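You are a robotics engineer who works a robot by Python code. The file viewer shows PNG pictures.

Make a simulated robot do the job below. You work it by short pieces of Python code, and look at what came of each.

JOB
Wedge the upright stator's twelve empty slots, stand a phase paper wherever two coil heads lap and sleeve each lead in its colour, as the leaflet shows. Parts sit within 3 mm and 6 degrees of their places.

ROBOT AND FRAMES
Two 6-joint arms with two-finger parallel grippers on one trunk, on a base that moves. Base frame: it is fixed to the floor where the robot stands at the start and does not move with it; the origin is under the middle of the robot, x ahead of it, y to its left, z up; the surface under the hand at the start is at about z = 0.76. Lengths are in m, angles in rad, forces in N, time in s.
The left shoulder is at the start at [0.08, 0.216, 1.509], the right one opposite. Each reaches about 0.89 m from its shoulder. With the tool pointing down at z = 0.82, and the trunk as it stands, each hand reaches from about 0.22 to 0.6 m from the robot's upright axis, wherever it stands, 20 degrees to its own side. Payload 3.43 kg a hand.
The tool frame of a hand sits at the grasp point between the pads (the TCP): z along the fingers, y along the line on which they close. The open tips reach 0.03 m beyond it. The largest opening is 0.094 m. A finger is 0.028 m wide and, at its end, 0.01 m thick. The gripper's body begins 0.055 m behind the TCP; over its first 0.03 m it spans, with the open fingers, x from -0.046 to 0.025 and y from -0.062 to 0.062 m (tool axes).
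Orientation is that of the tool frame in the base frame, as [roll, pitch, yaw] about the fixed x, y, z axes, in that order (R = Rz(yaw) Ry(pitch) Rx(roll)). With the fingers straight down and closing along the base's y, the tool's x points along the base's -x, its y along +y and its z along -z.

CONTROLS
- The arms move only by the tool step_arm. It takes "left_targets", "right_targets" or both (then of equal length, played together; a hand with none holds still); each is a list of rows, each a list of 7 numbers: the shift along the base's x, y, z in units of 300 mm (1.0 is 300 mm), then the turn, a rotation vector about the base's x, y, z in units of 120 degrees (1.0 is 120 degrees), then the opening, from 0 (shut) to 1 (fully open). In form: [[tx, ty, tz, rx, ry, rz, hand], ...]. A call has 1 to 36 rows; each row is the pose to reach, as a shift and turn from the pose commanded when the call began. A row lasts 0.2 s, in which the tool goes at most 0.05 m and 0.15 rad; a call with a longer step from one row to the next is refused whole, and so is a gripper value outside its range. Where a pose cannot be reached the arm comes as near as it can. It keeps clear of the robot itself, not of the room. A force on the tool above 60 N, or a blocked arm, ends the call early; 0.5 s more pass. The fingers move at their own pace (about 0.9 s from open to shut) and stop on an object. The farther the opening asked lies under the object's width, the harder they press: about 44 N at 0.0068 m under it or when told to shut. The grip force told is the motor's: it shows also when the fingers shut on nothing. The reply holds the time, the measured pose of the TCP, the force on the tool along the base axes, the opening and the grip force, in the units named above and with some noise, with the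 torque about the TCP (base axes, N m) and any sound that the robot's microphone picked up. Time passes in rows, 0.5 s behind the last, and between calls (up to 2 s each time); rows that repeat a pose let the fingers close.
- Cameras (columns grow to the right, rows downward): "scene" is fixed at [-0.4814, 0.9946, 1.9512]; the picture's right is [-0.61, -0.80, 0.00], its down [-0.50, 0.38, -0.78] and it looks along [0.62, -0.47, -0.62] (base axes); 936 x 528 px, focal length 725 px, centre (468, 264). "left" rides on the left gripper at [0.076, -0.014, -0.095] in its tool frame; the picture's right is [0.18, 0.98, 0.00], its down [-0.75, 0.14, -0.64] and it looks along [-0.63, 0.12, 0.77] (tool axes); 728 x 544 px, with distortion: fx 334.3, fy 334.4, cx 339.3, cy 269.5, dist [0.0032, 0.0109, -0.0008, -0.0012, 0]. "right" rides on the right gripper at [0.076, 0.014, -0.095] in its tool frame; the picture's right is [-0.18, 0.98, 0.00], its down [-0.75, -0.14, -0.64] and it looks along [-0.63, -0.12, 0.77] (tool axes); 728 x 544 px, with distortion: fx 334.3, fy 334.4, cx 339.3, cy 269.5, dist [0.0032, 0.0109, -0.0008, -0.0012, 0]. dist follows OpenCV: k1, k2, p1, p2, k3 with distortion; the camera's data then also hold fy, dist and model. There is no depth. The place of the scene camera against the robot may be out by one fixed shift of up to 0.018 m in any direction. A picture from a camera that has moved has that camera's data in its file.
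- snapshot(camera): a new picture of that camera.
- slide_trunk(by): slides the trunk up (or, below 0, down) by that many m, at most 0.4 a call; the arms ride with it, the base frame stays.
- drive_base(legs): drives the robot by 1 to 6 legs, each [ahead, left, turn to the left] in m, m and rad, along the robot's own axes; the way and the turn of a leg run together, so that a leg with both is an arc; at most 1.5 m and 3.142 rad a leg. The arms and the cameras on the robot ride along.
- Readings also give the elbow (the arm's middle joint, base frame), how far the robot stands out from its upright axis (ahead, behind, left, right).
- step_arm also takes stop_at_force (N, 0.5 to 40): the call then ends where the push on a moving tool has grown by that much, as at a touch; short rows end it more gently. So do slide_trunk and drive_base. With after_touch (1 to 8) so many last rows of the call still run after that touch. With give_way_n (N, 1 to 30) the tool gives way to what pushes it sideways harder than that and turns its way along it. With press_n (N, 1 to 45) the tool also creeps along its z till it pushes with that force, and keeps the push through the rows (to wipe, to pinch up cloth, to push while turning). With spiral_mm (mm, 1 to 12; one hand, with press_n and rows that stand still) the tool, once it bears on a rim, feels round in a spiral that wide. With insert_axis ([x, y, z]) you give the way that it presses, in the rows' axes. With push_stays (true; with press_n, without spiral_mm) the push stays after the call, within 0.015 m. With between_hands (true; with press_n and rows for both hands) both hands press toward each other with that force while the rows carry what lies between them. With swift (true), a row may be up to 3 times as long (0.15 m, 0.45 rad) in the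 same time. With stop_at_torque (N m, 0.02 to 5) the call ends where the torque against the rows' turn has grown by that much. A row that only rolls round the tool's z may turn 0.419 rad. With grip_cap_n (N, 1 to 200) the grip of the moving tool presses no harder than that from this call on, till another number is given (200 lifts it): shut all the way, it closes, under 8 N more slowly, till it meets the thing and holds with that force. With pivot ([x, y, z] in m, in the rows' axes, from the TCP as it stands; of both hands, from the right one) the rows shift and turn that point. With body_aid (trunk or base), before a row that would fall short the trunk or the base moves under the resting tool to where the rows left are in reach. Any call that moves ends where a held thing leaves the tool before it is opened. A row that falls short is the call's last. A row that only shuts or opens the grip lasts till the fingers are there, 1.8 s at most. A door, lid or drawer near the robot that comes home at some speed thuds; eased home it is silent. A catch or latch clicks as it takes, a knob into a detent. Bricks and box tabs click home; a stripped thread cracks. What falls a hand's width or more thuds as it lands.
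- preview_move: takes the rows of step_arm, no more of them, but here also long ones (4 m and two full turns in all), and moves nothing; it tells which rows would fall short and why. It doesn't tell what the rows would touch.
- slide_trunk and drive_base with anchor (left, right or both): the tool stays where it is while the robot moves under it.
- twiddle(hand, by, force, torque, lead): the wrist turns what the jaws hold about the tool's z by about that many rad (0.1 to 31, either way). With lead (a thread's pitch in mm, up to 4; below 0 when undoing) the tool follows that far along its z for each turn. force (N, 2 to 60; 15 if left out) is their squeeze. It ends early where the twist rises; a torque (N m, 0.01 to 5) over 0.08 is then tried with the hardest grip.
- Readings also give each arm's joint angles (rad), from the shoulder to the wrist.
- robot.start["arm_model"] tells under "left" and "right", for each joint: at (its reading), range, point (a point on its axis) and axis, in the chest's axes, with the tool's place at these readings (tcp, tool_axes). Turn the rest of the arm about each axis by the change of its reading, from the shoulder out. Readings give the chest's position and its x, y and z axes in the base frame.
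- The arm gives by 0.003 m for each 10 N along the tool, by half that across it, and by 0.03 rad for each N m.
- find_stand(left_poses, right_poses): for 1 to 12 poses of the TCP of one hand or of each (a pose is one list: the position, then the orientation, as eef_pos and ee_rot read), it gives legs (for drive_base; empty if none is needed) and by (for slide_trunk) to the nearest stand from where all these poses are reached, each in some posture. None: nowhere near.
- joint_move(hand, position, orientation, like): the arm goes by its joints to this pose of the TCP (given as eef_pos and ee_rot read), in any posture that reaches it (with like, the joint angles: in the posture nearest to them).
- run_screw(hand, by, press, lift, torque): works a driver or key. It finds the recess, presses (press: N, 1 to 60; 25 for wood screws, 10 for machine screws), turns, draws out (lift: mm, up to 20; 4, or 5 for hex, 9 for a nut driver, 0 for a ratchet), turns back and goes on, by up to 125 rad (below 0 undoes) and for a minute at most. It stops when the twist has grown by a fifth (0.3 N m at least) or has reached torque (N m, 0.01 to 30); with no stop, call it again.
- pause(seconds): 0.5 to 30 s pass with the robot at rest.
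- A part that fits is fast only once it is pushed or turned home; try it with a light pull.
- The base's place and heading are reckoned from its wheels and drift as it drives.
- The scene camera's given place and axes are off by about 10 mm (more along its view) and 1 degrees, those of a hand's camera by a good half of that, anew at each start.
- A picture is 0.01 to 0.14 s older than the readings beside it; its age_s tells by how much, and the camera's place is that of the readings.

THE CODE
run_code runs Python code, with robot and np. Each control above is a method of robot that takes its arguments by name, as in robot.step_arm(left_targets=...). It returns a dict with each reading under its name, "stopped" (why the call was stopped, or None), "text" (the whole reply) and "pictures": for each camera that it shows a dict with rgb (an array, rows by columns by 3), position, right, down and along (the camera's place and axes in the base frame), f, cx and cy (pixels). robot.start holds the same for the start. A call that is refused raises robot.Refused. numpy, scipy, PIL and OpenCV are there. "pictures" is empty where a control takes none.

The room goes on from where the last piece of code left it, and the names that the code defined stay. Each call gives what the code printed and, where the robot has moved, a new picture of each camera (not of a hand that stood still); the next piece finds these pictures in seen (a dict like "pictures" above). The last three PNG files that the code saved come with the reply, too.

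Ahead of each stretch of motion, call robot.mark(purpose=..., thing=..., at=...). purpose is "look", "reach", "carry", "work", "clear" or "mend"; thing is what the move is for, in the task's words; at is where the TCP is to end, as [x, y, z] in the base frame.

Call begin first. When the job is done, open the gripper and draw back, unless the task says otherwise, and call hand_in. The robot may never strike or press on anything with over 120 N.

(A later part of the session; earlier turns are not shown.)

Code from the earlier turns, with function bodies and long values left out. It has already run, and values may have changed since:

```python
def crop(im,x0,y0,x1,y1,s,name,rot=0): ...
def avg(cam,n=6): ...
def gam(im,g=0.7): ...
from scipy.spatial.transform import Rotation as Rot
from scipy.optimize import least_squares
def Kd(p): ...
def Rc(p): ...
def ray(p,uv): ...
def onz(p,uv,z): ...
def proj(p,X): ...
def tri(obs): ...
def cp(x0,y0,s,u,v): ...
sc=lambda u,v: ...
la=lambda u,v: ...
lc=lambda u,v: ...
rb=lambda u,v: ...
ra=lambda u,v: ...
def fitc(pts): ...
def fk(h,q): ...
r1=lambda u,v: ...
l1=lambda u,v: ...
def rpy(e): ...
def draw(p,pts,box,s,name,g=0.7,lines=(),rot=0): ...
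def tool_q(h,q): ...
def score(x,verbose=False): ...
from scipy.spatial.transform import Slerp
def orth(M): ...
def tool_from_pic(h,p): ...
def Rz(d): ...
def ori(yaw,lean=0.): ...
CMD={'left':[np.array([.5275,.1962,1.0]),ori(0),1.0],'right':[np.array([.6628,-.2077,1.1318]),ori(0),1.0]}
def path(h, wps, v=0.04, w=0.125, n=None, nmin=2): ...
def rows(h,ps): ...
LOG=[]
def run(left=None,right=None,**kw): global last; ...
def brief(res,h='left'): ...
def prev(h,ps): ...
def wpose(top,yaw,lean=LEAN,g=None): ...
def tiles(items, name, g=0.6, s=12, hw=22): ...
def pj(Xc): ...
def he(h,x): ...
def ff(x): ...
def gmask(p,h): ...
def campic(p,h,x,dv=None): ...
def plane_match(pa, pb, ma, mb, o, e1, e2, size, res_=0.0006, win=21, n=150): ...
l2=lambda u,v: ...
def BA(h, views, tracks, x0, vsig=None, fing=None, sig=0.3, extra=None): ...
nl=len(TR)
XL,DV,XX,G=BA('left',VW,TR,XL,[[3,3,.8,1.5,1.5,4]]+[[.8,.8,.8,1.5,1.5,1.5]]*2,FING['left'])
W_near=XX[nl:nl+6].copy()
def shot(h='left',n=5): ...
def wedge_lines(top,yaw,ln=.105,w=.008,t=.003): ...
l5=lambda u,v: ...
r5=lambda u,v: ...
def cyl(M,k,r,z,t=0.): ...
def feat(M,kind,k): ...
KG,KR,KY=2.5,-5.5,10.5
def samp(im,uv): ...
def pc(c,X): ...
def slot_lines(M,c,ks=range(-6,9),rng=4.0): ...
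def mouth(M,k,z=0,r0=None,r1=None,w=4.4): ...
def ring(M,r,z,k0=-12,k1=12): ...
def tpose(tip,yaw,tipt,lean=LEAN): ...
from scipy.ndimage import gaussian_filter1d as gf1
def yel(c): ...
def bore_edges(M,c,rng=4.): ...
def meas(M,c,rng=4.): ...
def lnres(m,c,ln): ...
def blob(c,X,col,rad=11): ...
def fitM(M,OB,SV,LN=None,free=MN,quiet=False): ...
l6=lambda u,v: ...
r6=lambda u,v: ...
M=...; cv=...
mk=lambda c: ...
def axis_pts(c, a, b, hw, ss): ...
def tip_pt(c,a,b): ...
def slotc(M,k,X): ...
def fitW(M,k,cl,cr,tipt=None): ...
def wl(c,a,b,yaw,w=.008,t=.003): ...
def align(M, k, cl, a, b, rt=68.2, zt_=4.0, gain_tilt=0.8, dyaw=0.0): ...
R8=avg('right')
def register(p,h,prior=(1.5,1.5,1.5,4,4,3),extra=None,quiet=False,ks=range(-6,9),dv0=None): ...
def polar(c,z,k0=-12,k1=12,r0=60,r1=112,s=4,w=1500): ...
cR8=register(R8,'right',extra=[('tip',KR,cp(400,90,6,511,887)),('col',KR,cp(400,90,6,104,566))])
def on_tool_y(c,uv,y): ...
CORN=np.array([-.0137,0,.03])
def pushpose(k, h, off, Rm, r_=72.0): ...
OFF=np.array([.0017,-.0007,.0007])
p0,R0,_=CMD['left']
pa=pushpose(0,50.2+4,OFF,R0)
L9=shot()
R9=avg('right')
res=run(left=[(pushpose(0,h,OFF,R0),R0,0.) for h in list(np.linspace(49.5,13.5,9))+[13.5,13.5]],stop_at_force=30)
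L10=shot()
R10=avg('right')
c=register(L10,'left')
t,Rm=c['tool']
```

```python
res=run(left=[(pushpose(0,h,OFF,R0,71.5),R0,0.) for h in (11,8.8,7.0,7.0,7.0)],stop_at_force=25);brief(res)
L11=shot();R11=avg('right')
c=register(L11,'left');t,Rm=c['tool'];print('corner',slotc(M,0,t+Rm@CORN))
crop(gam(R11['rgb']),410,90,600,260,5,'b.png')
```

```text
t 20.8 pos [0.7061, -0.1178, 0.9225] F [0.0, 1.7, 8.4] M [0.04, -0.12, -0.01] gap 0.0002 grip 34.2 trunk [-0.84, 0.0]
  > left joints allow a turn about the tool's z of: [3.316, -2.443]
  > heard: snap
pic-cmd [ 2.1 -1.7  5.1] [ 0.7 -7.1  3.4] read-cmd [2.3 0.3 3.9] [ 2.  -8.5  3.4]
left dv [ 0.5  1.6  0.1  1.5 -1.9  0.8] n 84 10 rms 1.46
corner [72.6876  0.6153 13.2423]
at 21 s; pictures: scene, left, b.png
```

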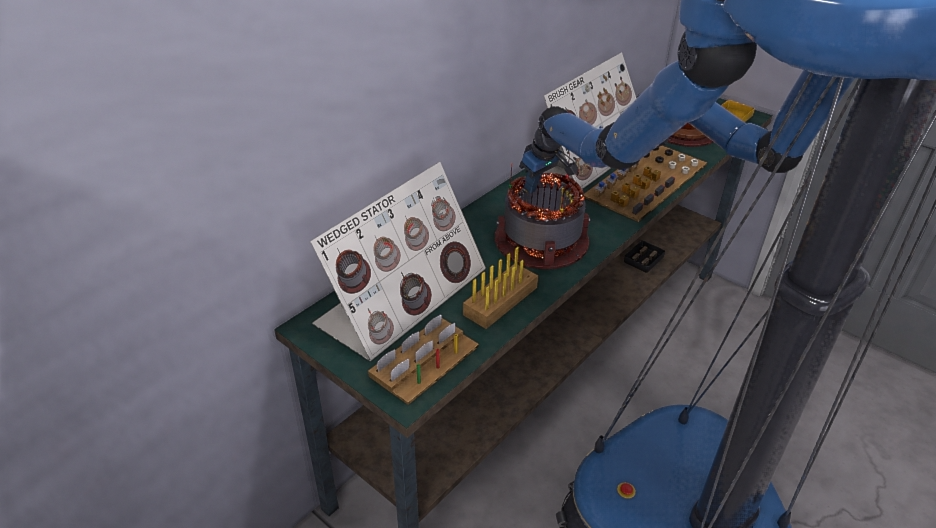

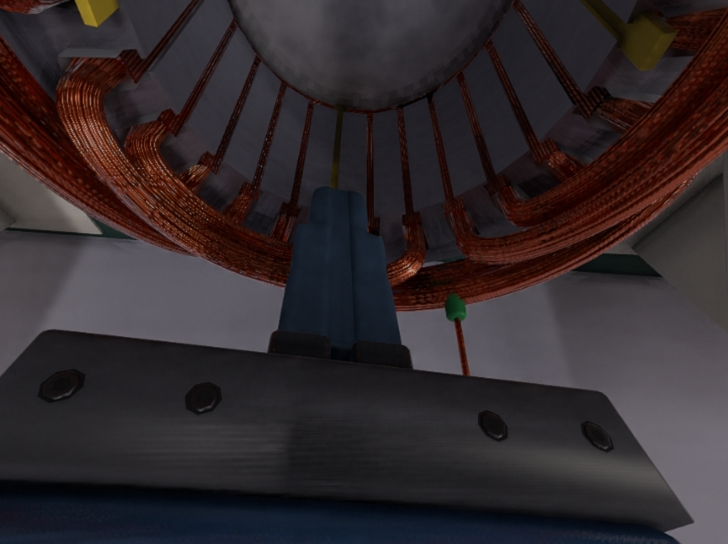

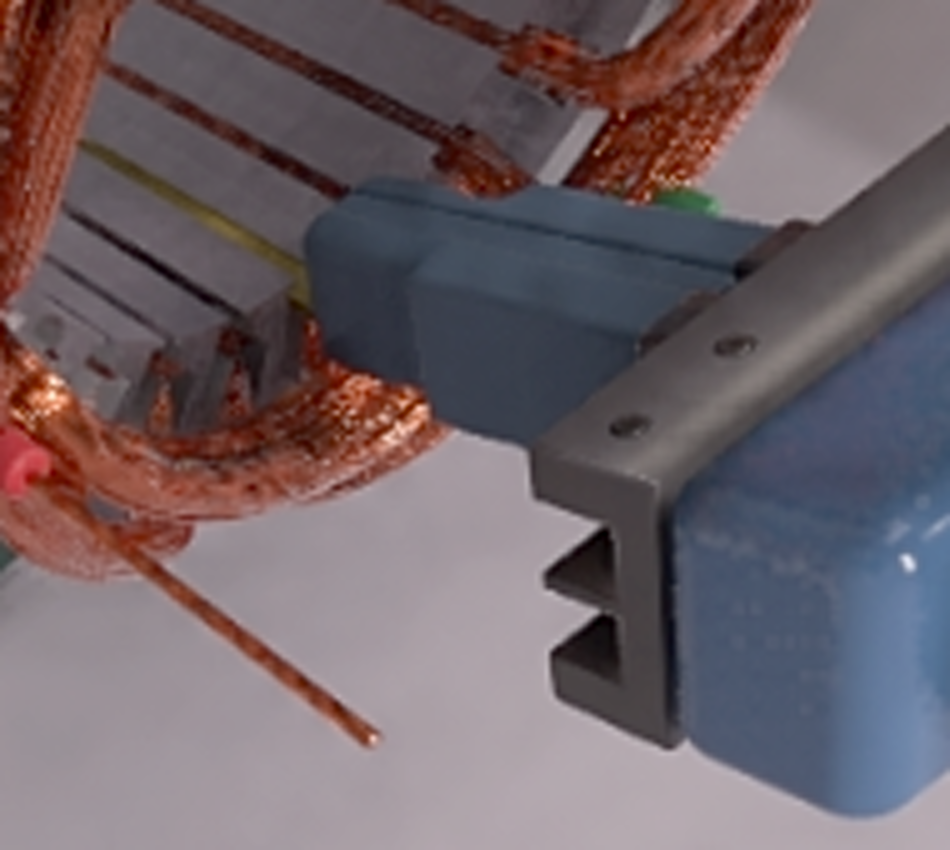

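```python
W_far=[]
rowd=(XX[nl+12]-XX[nl]+XX[nl+13]-XX[nl+1])/2;rowd[2]=0
ii=np.arange(6);fit=np.polyfit(ii,W_near,1);Wn=np.outer(ii,fit[0])+fit[1];Wn[:,2]=.8663
WT=[Wn[i] for i in(4,3,2,1,0)]+[Wn[i]+rowd for i in(5,4,3,2,1,0)]
BOFF=np.array([0,.0006,0.])
def ang(k): return M['phi']+15*k
def fetch(k_from,top,name):
    y0=ang(k_from);ym=lambda f:y0+(12.5-y0)*f
    g=wpose(top+BOFF,12.5)
    ctr=np.array([M['cx'],M['cy'],0])/1000
    w1=wpose(cyl(M,k_from,61,38),y0);w2=wpose(cyl(M,k_from,30,85)*.75+.25*np.array([.62,-.07,.975]),ym(.3))
    w3=wpose([.598,-.035,.975],ym(.75));w4=wpose(top*[1,1,0]*.75+.25*np.array([.598,-.035,0])+[0,0,.94],12.5);w5=wpose(top+BOFF+[0,0,.032],12.5)
    robot.mark(purpose='reach',thing=name,at=list(map(float,g[0])))
    ps=path('left',[(*w1,0.),(*w2,.2),(*w3,.2),(*w4,.2),(*w5,.2),(*g,.2)],v=.032)
    res=run(left=ps+[(*g,.2),(*g,0.)]);brief(res)
    assert not res['stopped'] and .0058<res['left_finger_gap']<.0075
TIP=np.array([.0183,.0002,.1135]);GWT=np.array([-.0099,.0002,.0135])
def carry(k,top,name,lean=15.9):
    y1=ang(k);ym=lambda f:12.5+(y1-12.5)*f
    t0=top+BOFF;gate=np.array([.598,-.035,1.035])
    hv=tpose(cyl(M,k,68.0,6.5)-OFF,y1,TIP,lean);h2=tpose(cyl(M,k,63,26)-OFF,y1,TIP,lean)
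    h3=tpose(cyl(M,k,35,46)*.8+.2*np.array([.62,-.07,.932]),ym(.85),TIP,lean)
    d=gate-t0;d[2]=0
    wp=[(*wpose(t0+[0,0,.05],12.5),0.),(*wpose(t0+d*.08+[0,0,.118],12.5),0.),(*wpose(t0+d*.5+[0,0,.16],ym(.15)),0.),(*wpose(gate,ym(.4)),0.),(*h3,0.),(*h2,0.),(*hv,0.)]
    robot.mark(purpose='carry',thing=name,at=list(map(float,hv[0])))
    res=run(left=path('left',wp,v=.032)+[(*hv,0.)]);brief(res)
    assert not res['stopped'] and .0058<res['left_finger_gap']<.0075
dvR=cR8['dv'].copy()
def regR(p):
    # the parked camera: register on the slot lines, leads near their known pixels
    return register(p,'right',prior=(1,1,1,2,2,2))
def fitW2(k,cl,cr,useR=True):
    t,Rm=cl['tool'];a=t+Rm@TIP;b=t+Rm@GWT
    for it in range(2):
        A=[(cl,axis_pts(cl,a,b,15,np.arange(.012,.06,.005)))]
        if useR:
            pts=axis_pts(cr,a,b,15,np.arange(.015,.076,.005));A.append((cr,pts))
        uvt,et=tip_pt(cl,a,b)
        def f(z):
            a_=a+z[:3]/1000;d=(b-a)/np.linalg.norm(b-a)+np.r_[z[3:5]/1000,0];out=[]
            for (c,pts),sg in zip(A,(.3,1.2)):
                for s_,uv,n,w in pts: out.append((pc(c,a_+d*s_)-uv)@n/sg)
            out.append(((pc(cl,a_)-uvt)@et-1.0)/.3)
            return np.r_[out,(Rm.T@(a_-t)-TIP)*1000/[3,2,.7],((Rm.T@(a_+d*.104-t)-GWT)*1000)[:2]/[.8,.3]]
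        s=least_squares(f,np.zeros(5),loss='soft_l1');d=(b-a)/np.linalg.norm(b-a)+np.r_[s.x[3:5]/1000,0];a=a+s.x[:3]/1000;b=a+d*.104
    print('n',[len(p) for c,p in A],'rms',np.sqrt(np.mean(s.fun**2)).round(2),'tip',slotc(M,k,a).round(2),'top',slotc(M,k,b).round(2),'tool tip',(Rm.T@(a-t)*1000).round(1),'top',(Rm.T@(b-t)*1000).round(1),'px',uvt.round(1))
    return a,b
def look(k):
    global cl,cr
    p=shot(n=8);cl=register(p,'left');cr=regR(avg('right',6))
    print('act-cmd',((cl['tool'][0]-CMD['left'][0])*1000).round(1),(Rot.from_matrix(cl['tool'][1]@CMD['left'][1].T).as_rotvec()*1000).round(1))
    fitW2(k,cl,cr,False);return fitW2(k,cl,cr)
fetch(0,WT[0],'second wedge')
Rchk=regR(avg('right',8))
carry(-1,WT[0],'second wedge')
a,b=look(-1)
def wtop(c,k): return pc(c,mouth(M,k,M['hw'],M['Rw']-1.5,M['Rw']+1.5,4))
tiles([(cl,(345,115),[pc(cl,mouth(M,-1))],wl(cl,a,b,ang(-1)),[wtop(cl,0)]),(cr,pc(cr,a),wl(cr,a,b,ang(-1))),(Rchk,pc(Rchk,cyl(M,0,68,8)),[wtop(Rchk,0)])],'a.png',.6,7,36)
```

```text
t 24.5 pos [0.5049, 0.0713, 0.8798] F [0.3, -0.3, 0.3] M [0.01, 0.02, 0.0] gap 0.0067 grip 43.8 trunk [-0.84, 0.0]
  > left joints allow a turn about the tool's z of: [3.142, -2.793]
right dv [-0.2 -0.2 -0.2 -0.6 -0.2  1.3] n 50 2 rms 0.95
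t 28.0 pos [0.7093, -0.1328, 1.0045] F [-0.7, 0.1, 0.1] M [-0.02, 0.04, -0.01] gap 0.0067 grip 43.8 trunk [-0.84, 0.0]
  > left joints allow a turn about the tool's z of: [3.142, -2.793]
pic-cmd [ 1.4 -2.3 -1.4] [ 0.3 -2.8  0.7] read-cmd [ 1.8 -0.6 -1.2] [ 0.1 -2.6  2.1]
left dv [ 0.   1.  -0.1  0.9 -2.1 -0.4] n 63 7 rms 0.62
right dv [-0.4 -0.3  0.5 -0.1 -0.5  1.3] n 50 2 rms 0.43
act-cmd [ 1.4 -1.2 -1.4] [ 1.2 -4.9  0.3]
n [10] rms 0.4 tip [67.01 -0.67  4.01] top [ 67.73  -0.6  108.01] tool tip [ 19.7  -0.1 113.5] top [-9.9  0.1 13.8] px [341.  113.2]
n [10, 13] rms 0.32 tip [67.12 -0.67  3.87] top [ 67.78  -0.58 107.87] tool tip [ 19.6  -0.1 113.7] top [-10.    0.2  14. ] px [341.  113.2]
at 28 s; pictures: scene, left, a.png
```

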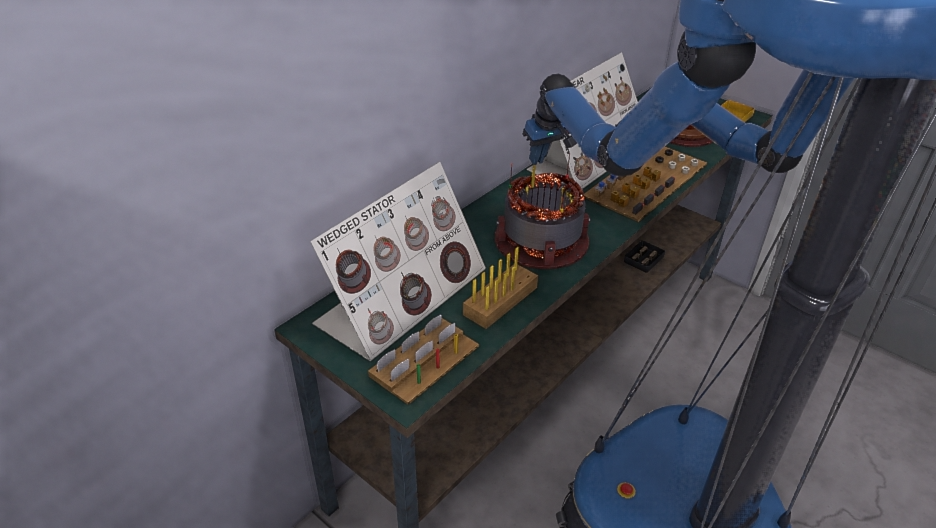

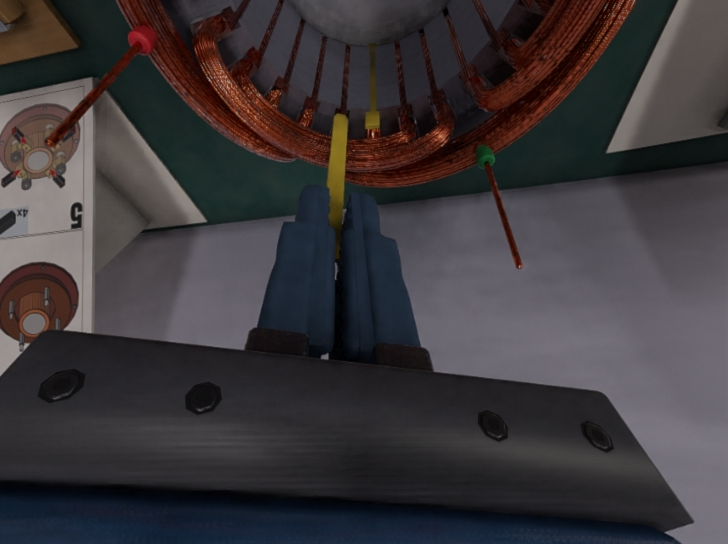

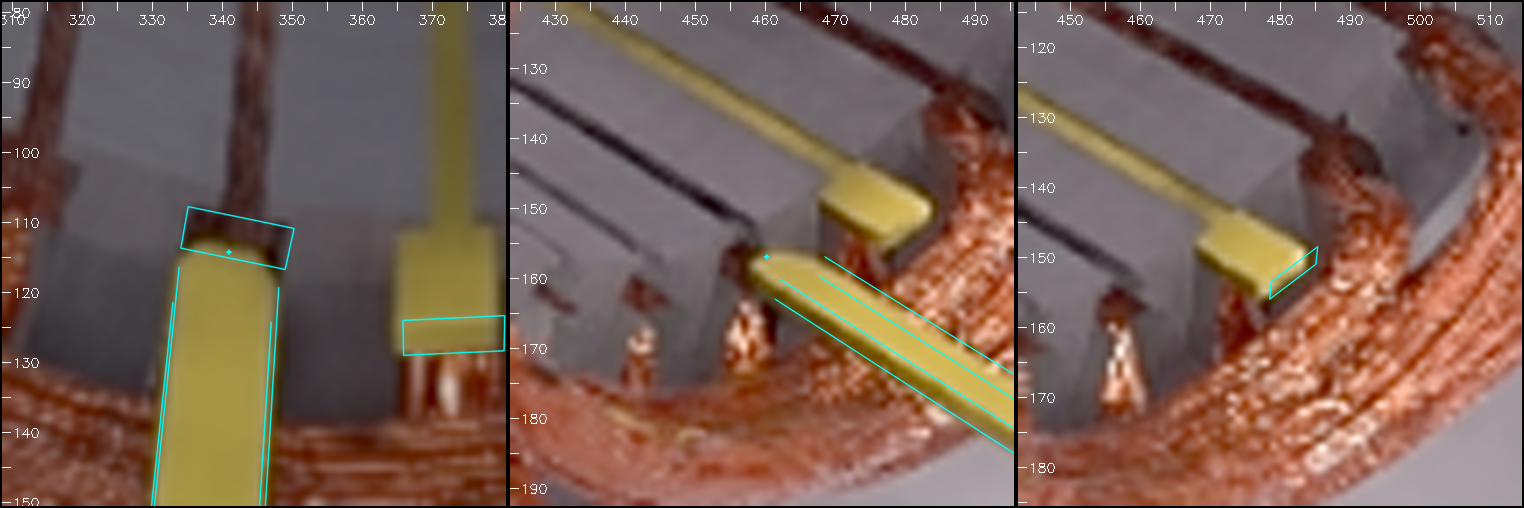

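```python
def insert(k,a,b,name):
    global OFFk
    OFFk=cl['tool'][0]-CMD['left'][0]
    h0=slotc(M,k,a)[2];z0=min(3.5,h0)
    p,Rm=align(M,k,cl,a,b,68.2,z0,gain_tilt=.6)
    dep=z0+104-47.5
    robot.mark(purpose='work',thing=name+' into its slot',at=list(map(float,p-[0,0,dep/1000])))
    zs=[0,2.5,6,10,15]
    res=run(left=[(p-[0,0,z/1000],Rm,0.) for z in zs],stop_at_force=6);brief(res)
    assert not res['stopped'] and res['left_force'][2]<4
    res=run(left=[(p-[0,0,z/1000],Rm,0.) for z in np.linspace(15,dep,10)[1:]],stop_at_force=20);brief(res)
    assert not res['stopped']
def pushhome(k,name,hend=7.6):
    p0,R0,_=CMD['left']
    c=register(shot(n=4),'left');t,Rm=c['tool'];top=slotc(M,k,t+Rm@GWT);off=t-p0;off[2]=OFF[2]
    # the wedge holds the hand over the slot; keep its sideways offset
    print('top',top.round(1),'off',(off*1000).round(1))
    pa=pushpose(k,top[2]+4.5,off,R0,71.5)
    robot.mark(purpose='work',thing=name+': push home with the finger ends',at=list(map(float,pushpose(k,12,off,R0,71.5))))
    res=run(left=[(p0+[0,0,.003],R0,.14),(p0+[0,0,.004],R0,.14),(p0*.4+pa*.6,R0,.14),(pa,R0,.14),(pa,R0,0.)]);brief(res)
    assert res['left_finger_gap']<.001 and not res['stopped']
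    res=run(left=[(pushpose(k,h,off,R0,71.5),R0,0.) for h in list(np.linspace(top[2],hend+2,9))+[hend]],stop_at_force=25);brief(res)
    c=register(shot(n=4),'left');t,Rm=c['tool'];cn=slotc(M,k,t+Rm@CORN);print('corner',cn.round(1))
    return 'snap' in res['text'],cn,off
insert(-1,a,b,'second wedge')
print(pushhome(-1,'second wedge'))
```

```text
t 29.4 pos [0.7107, -0.1317, 0.9893] F [-0.6, -0.4, 1.0] M [-0.07, 0.05, -0.01] gap 0.0067 grip 44.3 trunk [-0.84, 0.0]
  > left joints allow a turn about the tool's z of: [3.142, -2.793]
t 31.7 pos [0.7102, -0.1307, 0.9487] F [-1.5, -0.2, 8.2] M [-0.02, 0.22, -0.01] gap 0.0067 grip 44.3 trunk [-0.84, 0.0]
  > left joints allow a turn about the tool's z of: [3.142, -2.793]
pic-cmd [ 3.3 -0.9  4.5] [-1.3  4.2  0.8] read-cmd [2.  1.  3.4] [-0.9  6.6  1.5]
left dv [-1.3  0.2 -0.2  1.2 -0.6 -0.4] n 79 7 rms 0.68
top [68.6  0.7 53.6] off [ 2.  -0.6  0.7]
t 33.6 pos [0.7046, -0.132, 0.9688] F [-0.7, 0.1, 0.3] M [0.01, 0.02, 0.0] gap 0.0 grip 34.2 trunk [-0.84, 0.0]
  > left joints allow a turn about the tool's z of: [3.142, -2.793]
t 36.1 pos [0.705, -0.1322, 0.9233] F [-0.5, 0.0, 6.5] M [-0.08, -0.08, -0.01] gap 0.0 grip 33.7 trunk [-0.84, 0.0]
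  > left joints allow a turn about the tool's z of: [3.142, -2.793]
  > heard: snap
pic-cmd [ 2.7 -0.9  5.4] [-4.4 -8.9  1.1] read-cmd [ 2.2 -1.   4.1] [-3.4 -7.2  0.5]
left dv [-0.7 -0.2 -0.4  1.  -1.8 -1. ] n 85 8 rms 0.76
corner [72.  -0.5 13.6]
(True, array([71.955 , -0.4661, 13.6113]), array([ 0.002 , -0.0006,  0.0007]))
at 36 s; pictures: scene, left
```

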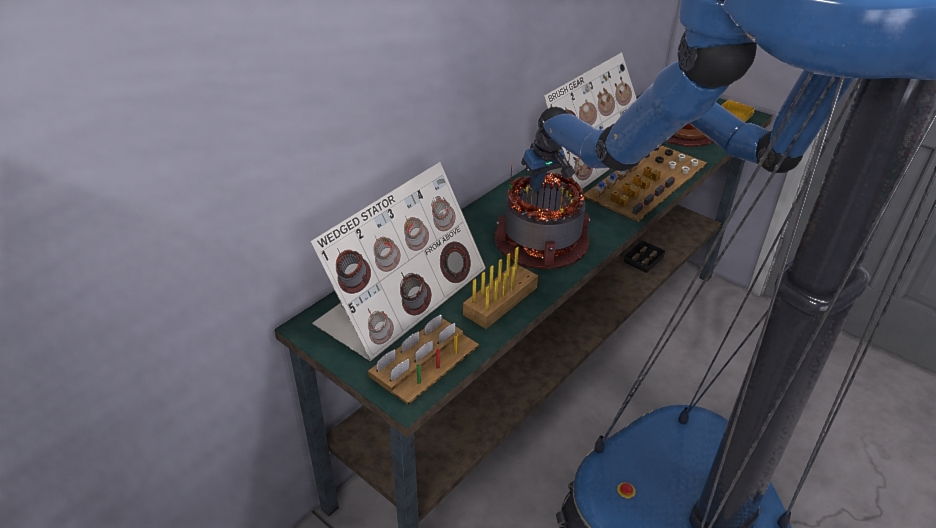

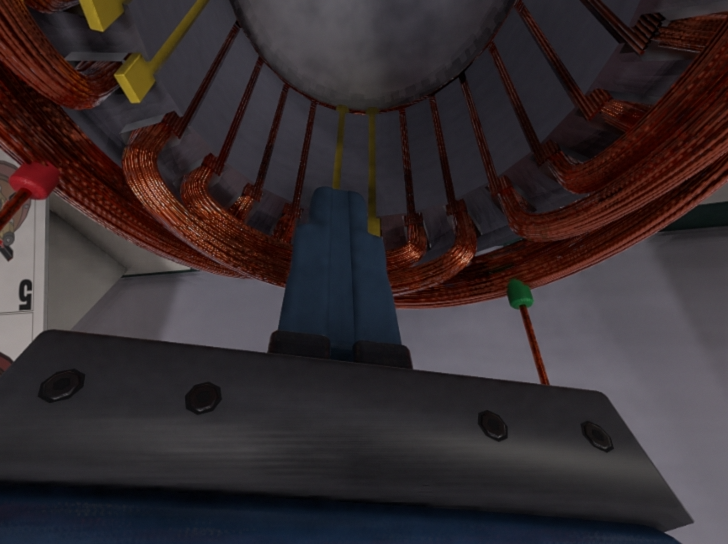

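```python
def brief(res,h='left'):
    ex=[l for l in res['text'].split('\n') if not any(l.startswith(k) for k in ('clock','left_','right_','trunk tr','robot x','stands','chest','left joints','right joints'))]
    print('t',res['clock'],'F',res[h+'_force'],'gap',res[h+'_finger_gap'],*( ['trunk',res['trunk travel left (down, up)']] if res['trunk travel left (down, up)'][1]>.003 else []),*ex)
def shot(h='left',n=5):
    p=avg(h,n);p['h']=h;p['cmd']=(CMD[h][0].copy(),CMD[h][1].copy());p['gap']=last[h+'_finger_gap'];LOG.append(p);return p
HOV={}
def look(k):
    global cl,cr
    p=shot(n=8);cl=register(p,'left',quiet=True);pr=avg('right',6);cr=register(pr,'right',prior=(1,1,1,2,2,2),quiet=True);HOV[k]=(p,pr,cl,cr)
    print('dv',cl['dv'].round(1),'act-cmd',((cl['tool'][0]-CMD['left'][0])*1000).round(1),(Rot.from_matrix(cl['tool'][1]@CMD['left'][1].T).as_rotvec()*1000).round(1))
    a0,b0=fitW2(k,cl,cr,False);a,b=fitW2(k,cl,cr)
    assert np.linalg.norm(a-a0)<.001
    return a,b
TIP=np.array([.0188,.0001,.1135])
state=dict(k=-1,i=1)
def one(k):
    i=state['i'];name='wedge %d'%(i+2);print('--',name,'slot',k)
    fetch(state['k'],WT[i],name);state['i']+=1;state['k']=k
    carry(k,WT[i],name,16.2)
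    a,b=look(k);e=slotc(M,k,a)
    assert abs(e[0]-68.2)<3 and abs(e[1])<3 and 1.5<e[2]<10
    insert(k,a,b,name)
    ok,cn,off=pushhome(k,name);assert ok
OFF=np.array([.0017,-.0008,.0003])
one(-2);one(-3)
```

```text
-- wedge 3 slot -2
t 39.9 F [0.4, -1.0, 0.2] gap 0.0068
t 43.6 F [-0.1, 0.9, -0.6] gap 0.0068
dv [-0.4  0.1  0.6  2.1 -2.6  1. ] act-cmd [ 0.8 -0.9  1.8] [-3.4 -4.2  2.3]
n [10] rms 0.46 tip [68.68 -0.84  8.31] top [ 66.83  -0.23 112.29] tool tip [ 17.9  -0.2 113.5] top [-9.8  0.3 13.2] px [340.5 116.5]
n [10, 13] rms 0.38 tip [68.48 -0.87  8.6 ] top [ 66.21  -0.28 112.57] tool tip [ 18.1  -0.2 113.1] top [-9.3  0.3 12.8] px [340.5 116.4]
t 45.1 F [0.5, -0.2, -0.1] gap 0.0068
t 47.4 F [-2.3, -0.8, 8.1] gap 0.0068
left dv [ 0.  -0.7  0.6  2.2 -1.9  0.6] n 79 9 rms 0.69
top [68.8  0.5 49.4] off [ 1.7 -1.   0.3]
t 49.2 F [-0.4, 1.1, -0.6] gap 0.0
t 51.7 F [0.4, 0.0, 6.1] gap 0.0 heard: snap
left dv [-0.3  0.   0.4  1.4 -2.  -0.1] n 82 9 rms 0.63
corner [72.2  0.5 14.2]
-- wedge 4 slot -3
t 55.9 F [0.1, -0.6, -1.0] gap 0.0067
t 59.8 F [-1.4, 1.2, -0.8] gap 0.0067
dv [-0.6 -0.4 -0.2  2.4 -2.3  1.2] act-cmd [ 2.7 -0.9  0. ] [-1.3 -0.3  3.7]
n [10] rms 0.36 tip [68.99  0.32  6.25] top [ 68.58   0.63 110.25] tool tip [ 18.8  -0.1 113.5] top [-10.    0.1  13.6] px [340.8 114.9]
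n [10, 13] rms 0.33 tip [68.84  0.3   6.46] top [ 67.83   0.57 110.46] tool tip [ 18.8  -0.1 113.3] top [-9.3  0.1 13.1] px [340.8 114.9]
t 61.3 F [0.1, -0.7, 0.4] gap 0.0067
t 63.5 F [1.5, -1.2, 10.7] gap 0.0067
left dv [ 0.1 -0.2  0.6  1.7 -2.1 -1.8] n 74 8 rms 1.51
top [67.9 -0.1 53.8] off [ 2.  -0.8  0.3]
t 65.4 F [0.3, -0.3, -0.3] gap 0.0
t 67.9 F [-0.4, 1.0, 7.1] gap 0.0 heard: snap
left dv [-0.5  1.4  1.   2.3 -0.4 -0.2] n 75 8 rms 0.82
corner [71.9 -0.2 13.6]
at 68 s; pictures: scene, left
```

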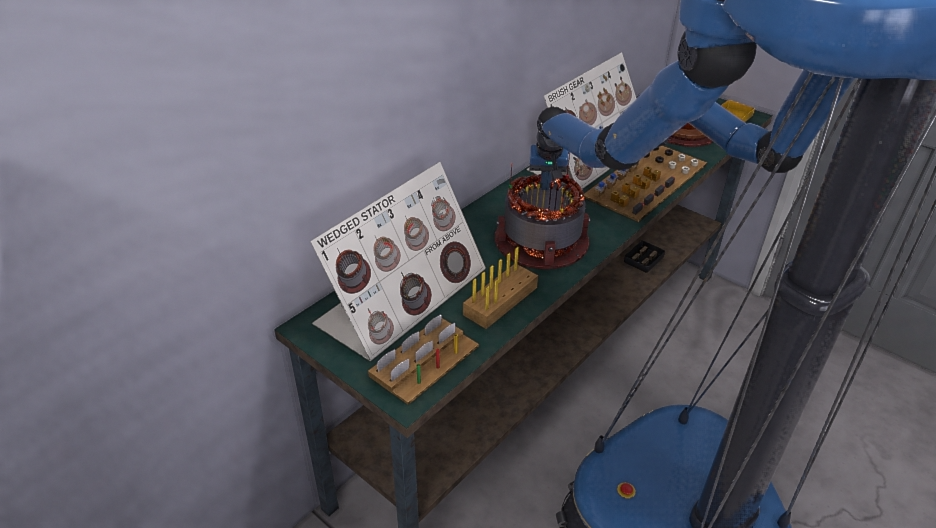

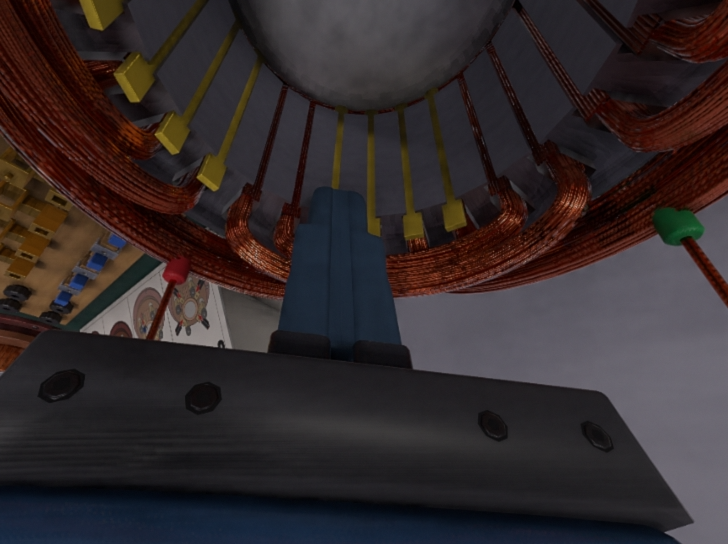

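```python
slot_lines.__defaults__=(range(-12,12),4.0)
def bore_edges(M,c,rng=4.):
    im=c['rgb'].astype(np.float32);out=[];ss=np.arange(-rng-2,rng+2.01,.2)
    for k in np.arange(-11.5,12):
        n3=cyl(M,k,1000,0)-cyl(M,k,0,0);v=c['position']-cyl(M,k,M['Rb'],-30)
        if -(v[:2]@n3[:2])/np.linalg.norm(v[:2])<.6: continue
        for z0 in(0,-M['H']):
            kk=k+np.linspace(-.22,.22,11);P=pc(c,cyl(M,kk,M['Rb'],z0));p0=P[5]
            if P.min()<rng+3 or P[:,0].max()>720: continue
            d=P[-1]-P[0];n=np.array([-d[1],d[0]])/np.linalg.norm(d)
            if n@(pc(c,cyl(M,k,M['Rb'],z0+1))-p0)<0: n=-n
            pr=samp(im,P[:,None]+ss[None,:,None]*n)
            q=pr[...,0]/(pr[...,2]+1)
            if q.max()>1.3 or q.min()<.72: continue
            pr=pr.mean(0);lg=np.log(pr+1)
            gr=gf1(lg,3,axis=0,order=1)
            gmag=np.linalg.norm(gr,axis=1)[10:-10];i=gmag.argmax()
            if i in(0,len(gmag)-1) or gmag[i]<.004: continue
            s_=ss[10+i]+.2*.5*(gmag[i-1]-gmag[i+1])/(gmag[i-1]-2*gmag[i]+gmag[i+1])
            out.append((k,0.,z0,0.,p0+s_*n,n,.35))
    return out
c=register(LOG[-1],'left')
tiles([(c,pc(c,cyl(M,k,68,7)),[wtop(c,k)]) for k in(-8,-7,-6,-1,0,-2)],'a.png',.6,8,26)
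one(-4);one(-5)
```

```text
left dv [-0.5  1.4  1.   2.4  0.2 -0.9] n 86 9 rms 0.81
-- wedge 5 slot -4
t 72.1 F [0.3, 0.1, -0.5] gap 0.0068
t 76.2 F [0.1, -0.5, -0.3] gap 0.0068
dv [ 0.6 -0.7 -0.7 -0.5 -0.5  0.7] act-cmd [0.5 0.3 0.6] [-0.6 -4.6  0.1]
n [10] rms 0.21 tip [65.84 -0.24  6.51] top [ 66.22  -0.29 110.51] tool tip [ 19.8  -0.1 113.5] top [-9.9  0.2 13.8] px [341.1 113.1]
n [10, 13] rms 0.98 tip [64.96 -0.36  7.92] top [ 64.5   -0.41 111.92] tool tip [ 20.2  -0.2 111.9] top [-8.7  0.1 12. ] px [341. 113.]
Traceback (most recent call last):
  File "code36", line 25, in <module>
    one(-4);one(-5)
    ~~~^^^^
  File "code35", line 21, in one
    a,b=look(k);e=slotc(M,k,a)
        ~~~~^^^
  File "code35", line 13, in look
    assert np.linalg.norm(a-a0)<.001
           ^^^^^^^^^^^^^^^^^^^^^^^^^
AssertionError
at 76 s; pictures: scene, left, a.png
```

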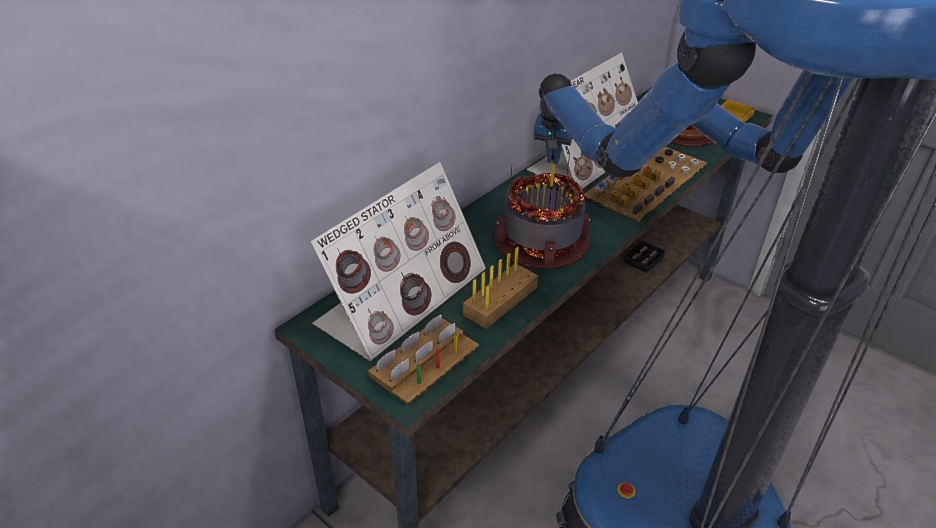

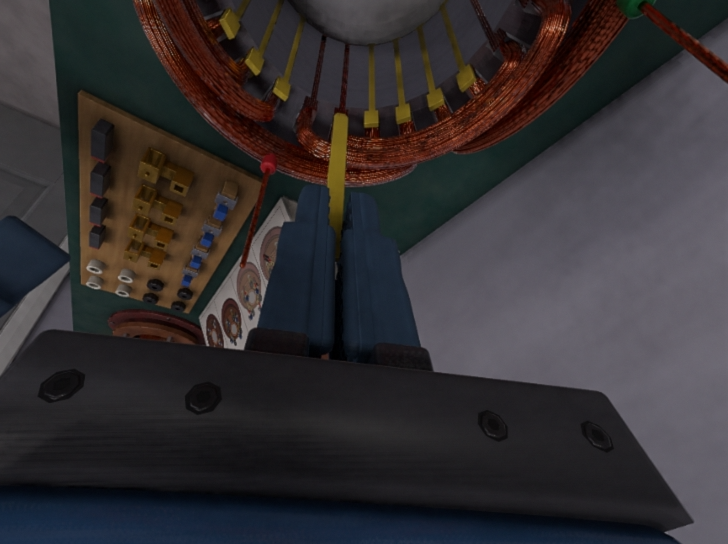

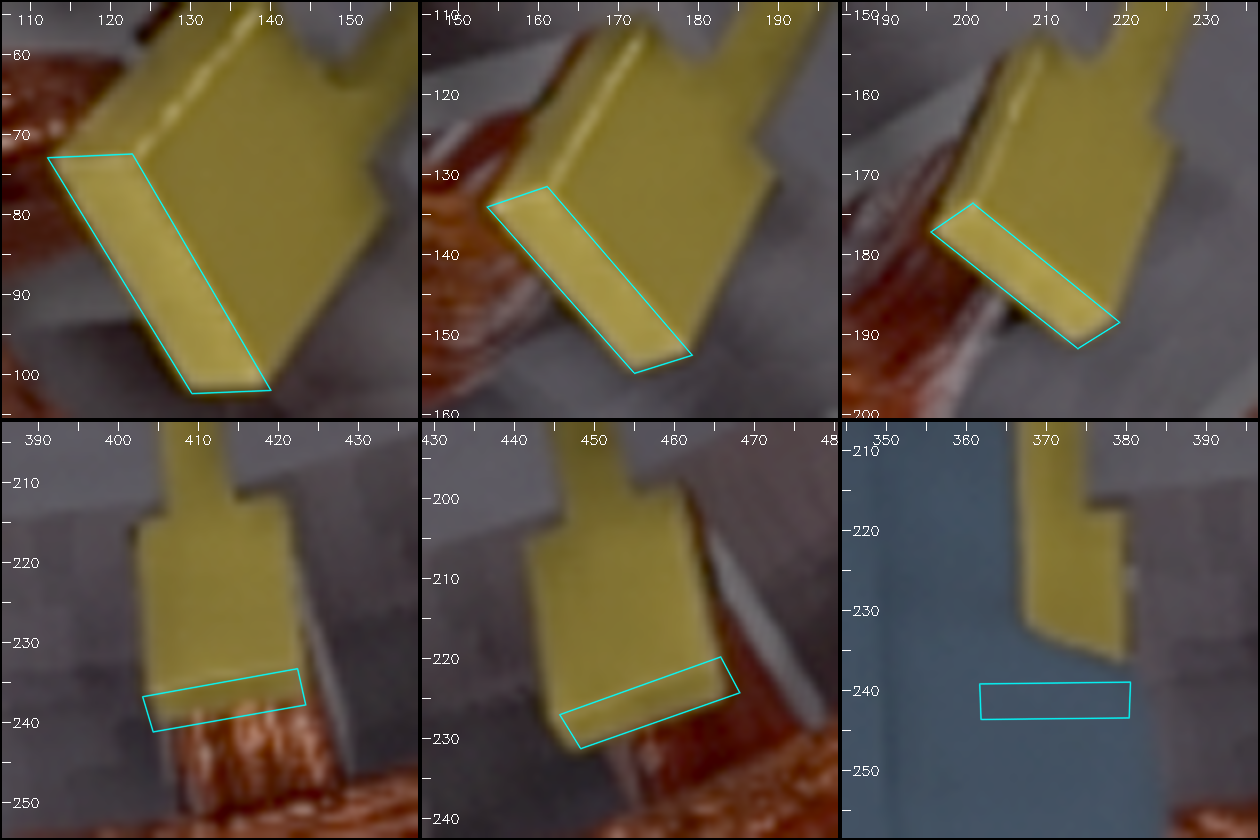

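```python
print(cr['dv'],[HOV[k][3]['dv'].round(1) for k in(-2,-3)])
a0,b0=fitW2(-4,cl,cr,False)
def leadl(c,k): return pc(c,cyl(M,k,M['Rl'],[M['hc'],M['hl']]))
tiles([(cl,(345,112),[pc(cl,mouth(M,k)) for k in(-5,-4)],wl(cl,a0,b0,ang(-4)),[wtop(cl,-3)]),(cr,pc(cr,a0+[0,0,.01]),wl(cr,a0,b0,ang(-4)),[wtop(cr,k) for k in(-3,-2,-1)]),(cr,pc(cr,a0+[0,0,.06]),wl(cr,a0,b0,ang(-4)),[leadl(cr,KR)])],'a.png',.6,7,36)
```

```text
[-0.0033  0.3557 -0.2896  0.152   0.3417  0.8863] [array([ 0. ,  0.3, -0.2,  0.3,  0.4,  1. ]), array([-0. ,  0.3, -0.2,  0.3,  0.4,  0.9])]
n [10] rms 0.21 tip [65.84 -0.24  6.51] top [ 66.22  -0.29 110.51] tool tip [ 19.8  -0.1 113.5] top [-9.9  0.2 13.8] px [341.1 113.1]
at 76 s; pictures: a.png
```

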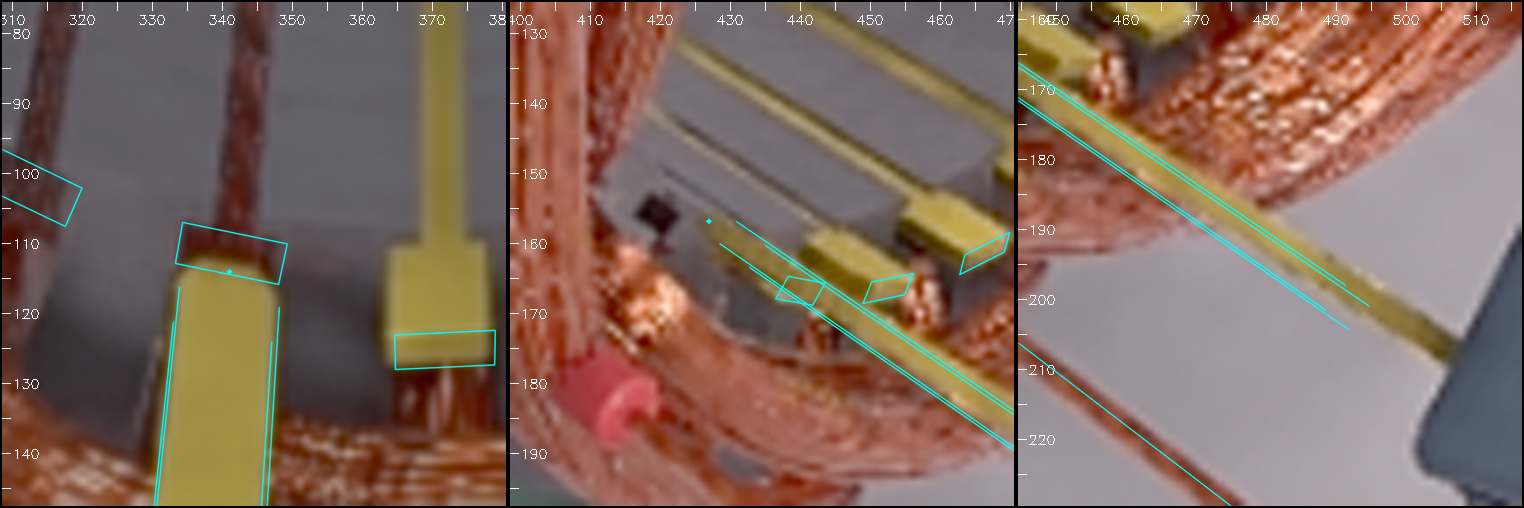

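```python
def look(k):
    global cl,cr
    p=shot(n=8);cl=register(p,'left',quiet=True);pr=avg('right',6);cr=register(pr,'right',prior=(1,1,1,2,2,2),quiet=True);HOV[k]=(p,pr,cl,cr)
    print('dv',cl['dv'].round(1),'act-cmd',((cl['tool'][0]-CMD['left'][0])*1000).round(1),(Rot.from_matrix(cl['tool'][1]@CMD['left'][1].T).as_rotvec()*1000).round(1))
    a0,b0=fitW2(k,cl,cr,False);a,b=fitW2(k,cl,cr)
    assert np.linalg.norm((a-a0)[:2])<.0015
    return a0*.7+a*.3,b0*.3+b*.7
a,b=fitW2(-4,cl,cr)
a=a0*.7+a*.3;b=b0*.3+b*.7
insert(-4,a,b,'wedge 5');ok,cn,off=pushhome(-4,'wedge 5');assert ok
one(-5)
```

```text
n [10, 13] rms 0.98 tip [64.96 -0.36  7.92] top [ 64.5   -0.41 111.92] tool tip [ 20.2  -0.2 111.9] top [-8.7  0.1 12. ] px [341. 113.]
STOPPED stopped in row 5 (left hand): the force on the tool changed by as much as was asked; the commanded pose now lies on the row's line, as far along as the tool got
t 77.7 F [-0.9, 1.5, -0.2] gap 0.0068 stopped in row 5 (left hand): the force on the tool changed by as much as was asked; the commanded pose now lies on the row's line, as far along as the tool got
Traceback (most recent call last):
  File "code38", line 11, in <module>
    insert(-4,a,b,'wedge 5');ok,cn,off=pushhome(-4,'wedge 5');assert ok
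    ~~~~~~^^^^^^^^^^^^^^^^^^
  File "code34", line 11, in insert
    assert not res['stopped'] and res['left_force'][2]<4
           ^^^^^^^^^^^^^^^^^^^^^^^^^^^^^^^^^^^^^^^^^^^^^
AssertionError
at 78 s; pictures: scene, left
```

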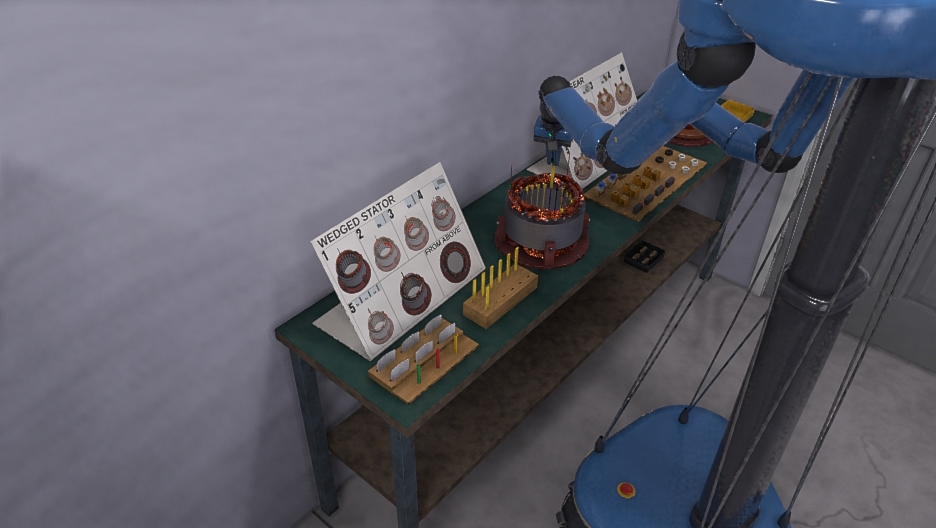

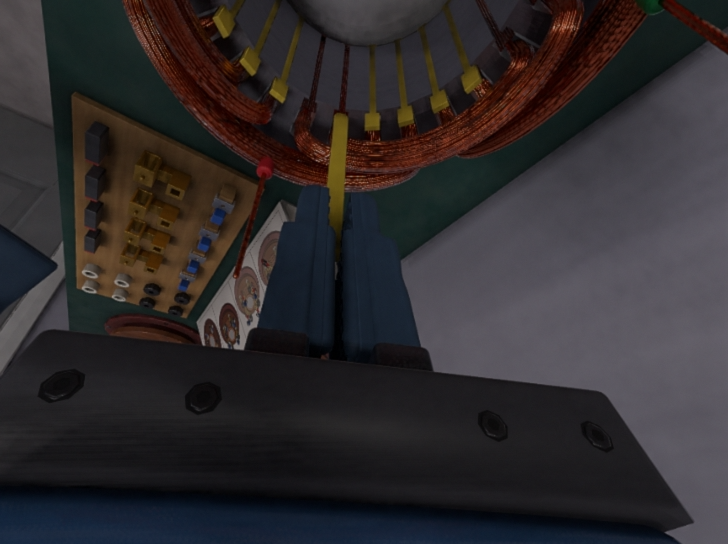

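```python
print(last['text'])
a,b=look(-4)
tiles([(cl,(345,112),[pc(cl,mouth(M,k)) for k in(-5,-4)],[wtop(cl,-3)]),(cl,(345,112)),(cr,pc(cr,a+[0,0,.005]),[pc(cr,mouth(M,k)) for k in(-5,-4)])],'a.png',.6,12,21)
```

```text
clock: 77.7
left_eef_pos: [0.6891, -0.1693, 0.9978]
left_ee_rot: [-3.14, 0.277, 2.181]
left_force: [-0.9, 1.5, -0.2]
left_moment: [0.13, 0.12, -0.01]
left_finger_gap: 0.0068
left_grasp_force: 44.1
left_joint angles: [-0.305, 0.524, 0.0, 1.108, 0.171, -1.412, -0.665]
left_elbow: [0.3553, -0.026, 1.2128]
right_eef_pos: [0.6012, -0.3077, 0.9965]
right_ee_rot: [2.602, 0.231, 2.951]
right_force: [0.4, 0.5, 0.1]
right_moment: [-0.02, 0.0, -0.02]
right_finger_gap: 0.0001
right_grasp_force: 31.3
right_joint angles: [0.023, 0.096, 0.0, 1.642, 0.497, -1.433, 0.112]
right_elbow: [0.2208, -0.397, 1.1509]
left joints allow a turn about the tool's z of: [2.269, -3.665]
trunk travel left (down, up): [-0.84, 0.0]
robot x, y, heading: [0.0734, -0.1788, -0.005]
stands out: [0.665, 0.398, 0.336, 0.338]
chest position: [0.0697, -0.179, 1.5091]
chest axes: [[1.0, 0.0008, -0.0003], [-0.0008, 1.0, -0.0001], [0.0003, 0.0001, 1.0]]
stopped in row 5 (left hand): the force on the tool changed by as much as was asked; the commanded pose now lies on the row's line, as far along as the tool got
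dv [ 0.3  1.1 -1.  -0.7 -2.   0. ] act-cmd [ 0.3  1.1 -1. ] [-0.7 -2.   0. ]
n [10] rms 0.33 tip [69.32  0.35 -1.72] top [ 70.37   0.4  102.28] tool tip [ 19.7   0.  113.5] top [-9.9  0.2 13.8] px [341.3 113.3]
n [10, 13] rms 0.68 tip [68.75  0.26 -0.83] top [ 68.62   0.27 103.17] tool tip [ 20.   -0.1 112.5] top [-8.5  0.  12.5] px [341.3 113.3]
at 78 s; pictures: a.png
```

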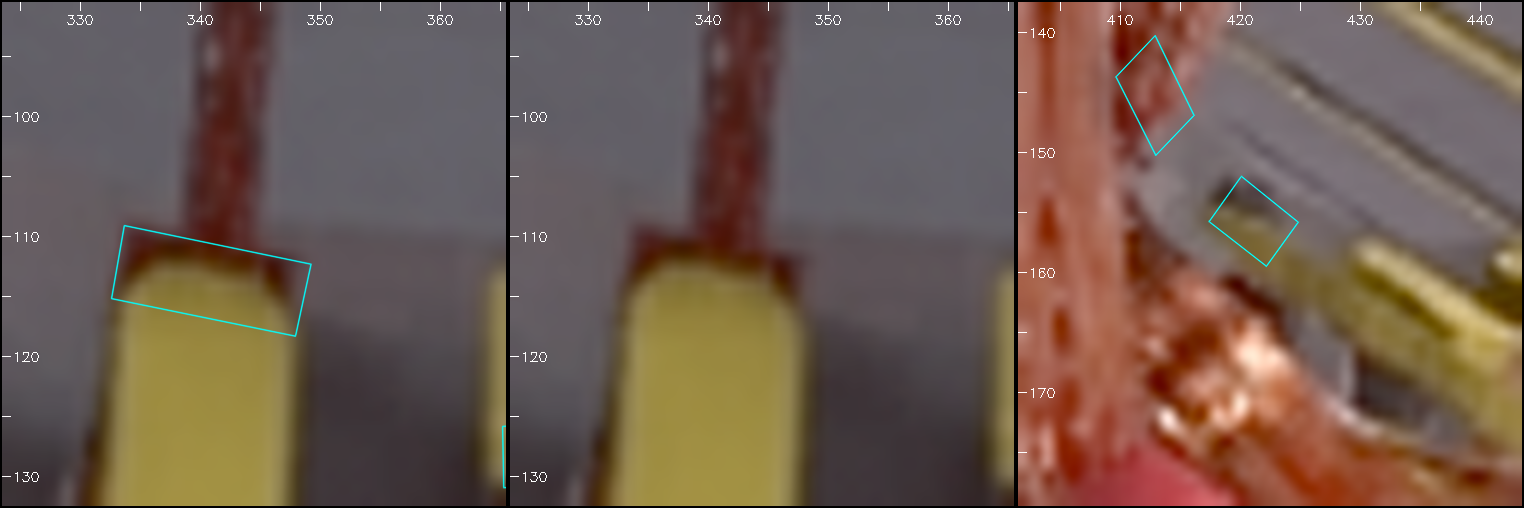

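```python
def run(left=None,right=None,**kw):
    global last
    a={}
    if left and right:
        n=max(len(left),len(right));left=left+[left[-1]]*(n-len(left));right=right+[right[-1]]*(n-len(right))
    if left: a['left_targets']=rows('left',left)
    if right: a['right_targets']=rows('right',right)
    res=robot.step_arm(**a,**kw);last=res
    for h,ps in(('left',left),('right',right)):
        if ps:
            if res['stopped']:
                t,Rm=tool_from_pic(h,robot.snapshot(camera=h)['pictures'][h]);t=(t+res[h+'_eef_pos'])/2-(OFF if h=='left' else 0)
                al=[CMD[h]]+list(ps);best=None
                for i in range(len(ps)):
                    d=al[i+1][0]-al[i][0];f=np.clip((t-al[i][0])@d/(d@d+1e-12),0,1);q=al[i][0]+f*d;e_=np.linalg.norm(q-t)
                    if best is None or e_<best[0]: best=(e_,q,Slerp([0,1],Rot.from_matrix([al[i][1],al[i+1][1]]))(f).as_matrix(),al[i+1][2])
                CMD[h]=list(best[1:])
            else: CMD[h]=[np.array(ps[-1][0]),ps[-1][1],ps[-1][2]]
    return res
# restore the commanded line of the stopped call
now=[x for x in CMD['left']];clnow=cl
pp=LOG[-2];CMD['left']=[pp['cmd'][0],pp['cmd'][1],0.];c_=register(pp,'left',quiet=True)
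aa=a0*.7+.3*cyl(M,-4,64.96,7.92,-.36);bb_=b0*.3+.7*cyl(M,-4,64.5,111.92,-.41)
p,Rm=align(M,-4,c_,aa,bb_,68.2,3.5,.6)
zc=clnow['tool'][0][2]-OFF[2];CMD['left']=[np.array([p[0],p[1],zc]),Rm,0.]
print(clnow['tool'][0]-CMD['left'][0],Rot.from_matrix(clnow['tool'][1]@Rm.T).as_rotvec())
er=cyl(M,-4,1000,0)-cyl(M,-4,0,0)
p=CMD['left'][0]-er*.0015
robot.mark(purpose='work',thing='wedge 5 into its slot',at=list(map(float,p-[0,0,.055])))
res=run(left=[(p-[0,0,z/1000],Rm,0.) for z in(0,1.5,4,7,11)],stop_at_force=6);brief(res);print(res['left_moment'])
```

```text
[ 0.0015 -0.0005  0.0003] [ 0.0016 -0.0005  0.0009]
t 79.1 F [-0.2, 0.3, 0.9] gap 0.0068
[0.07, 0.01, 0.03]
at 79 s; pictures: scene, left
```

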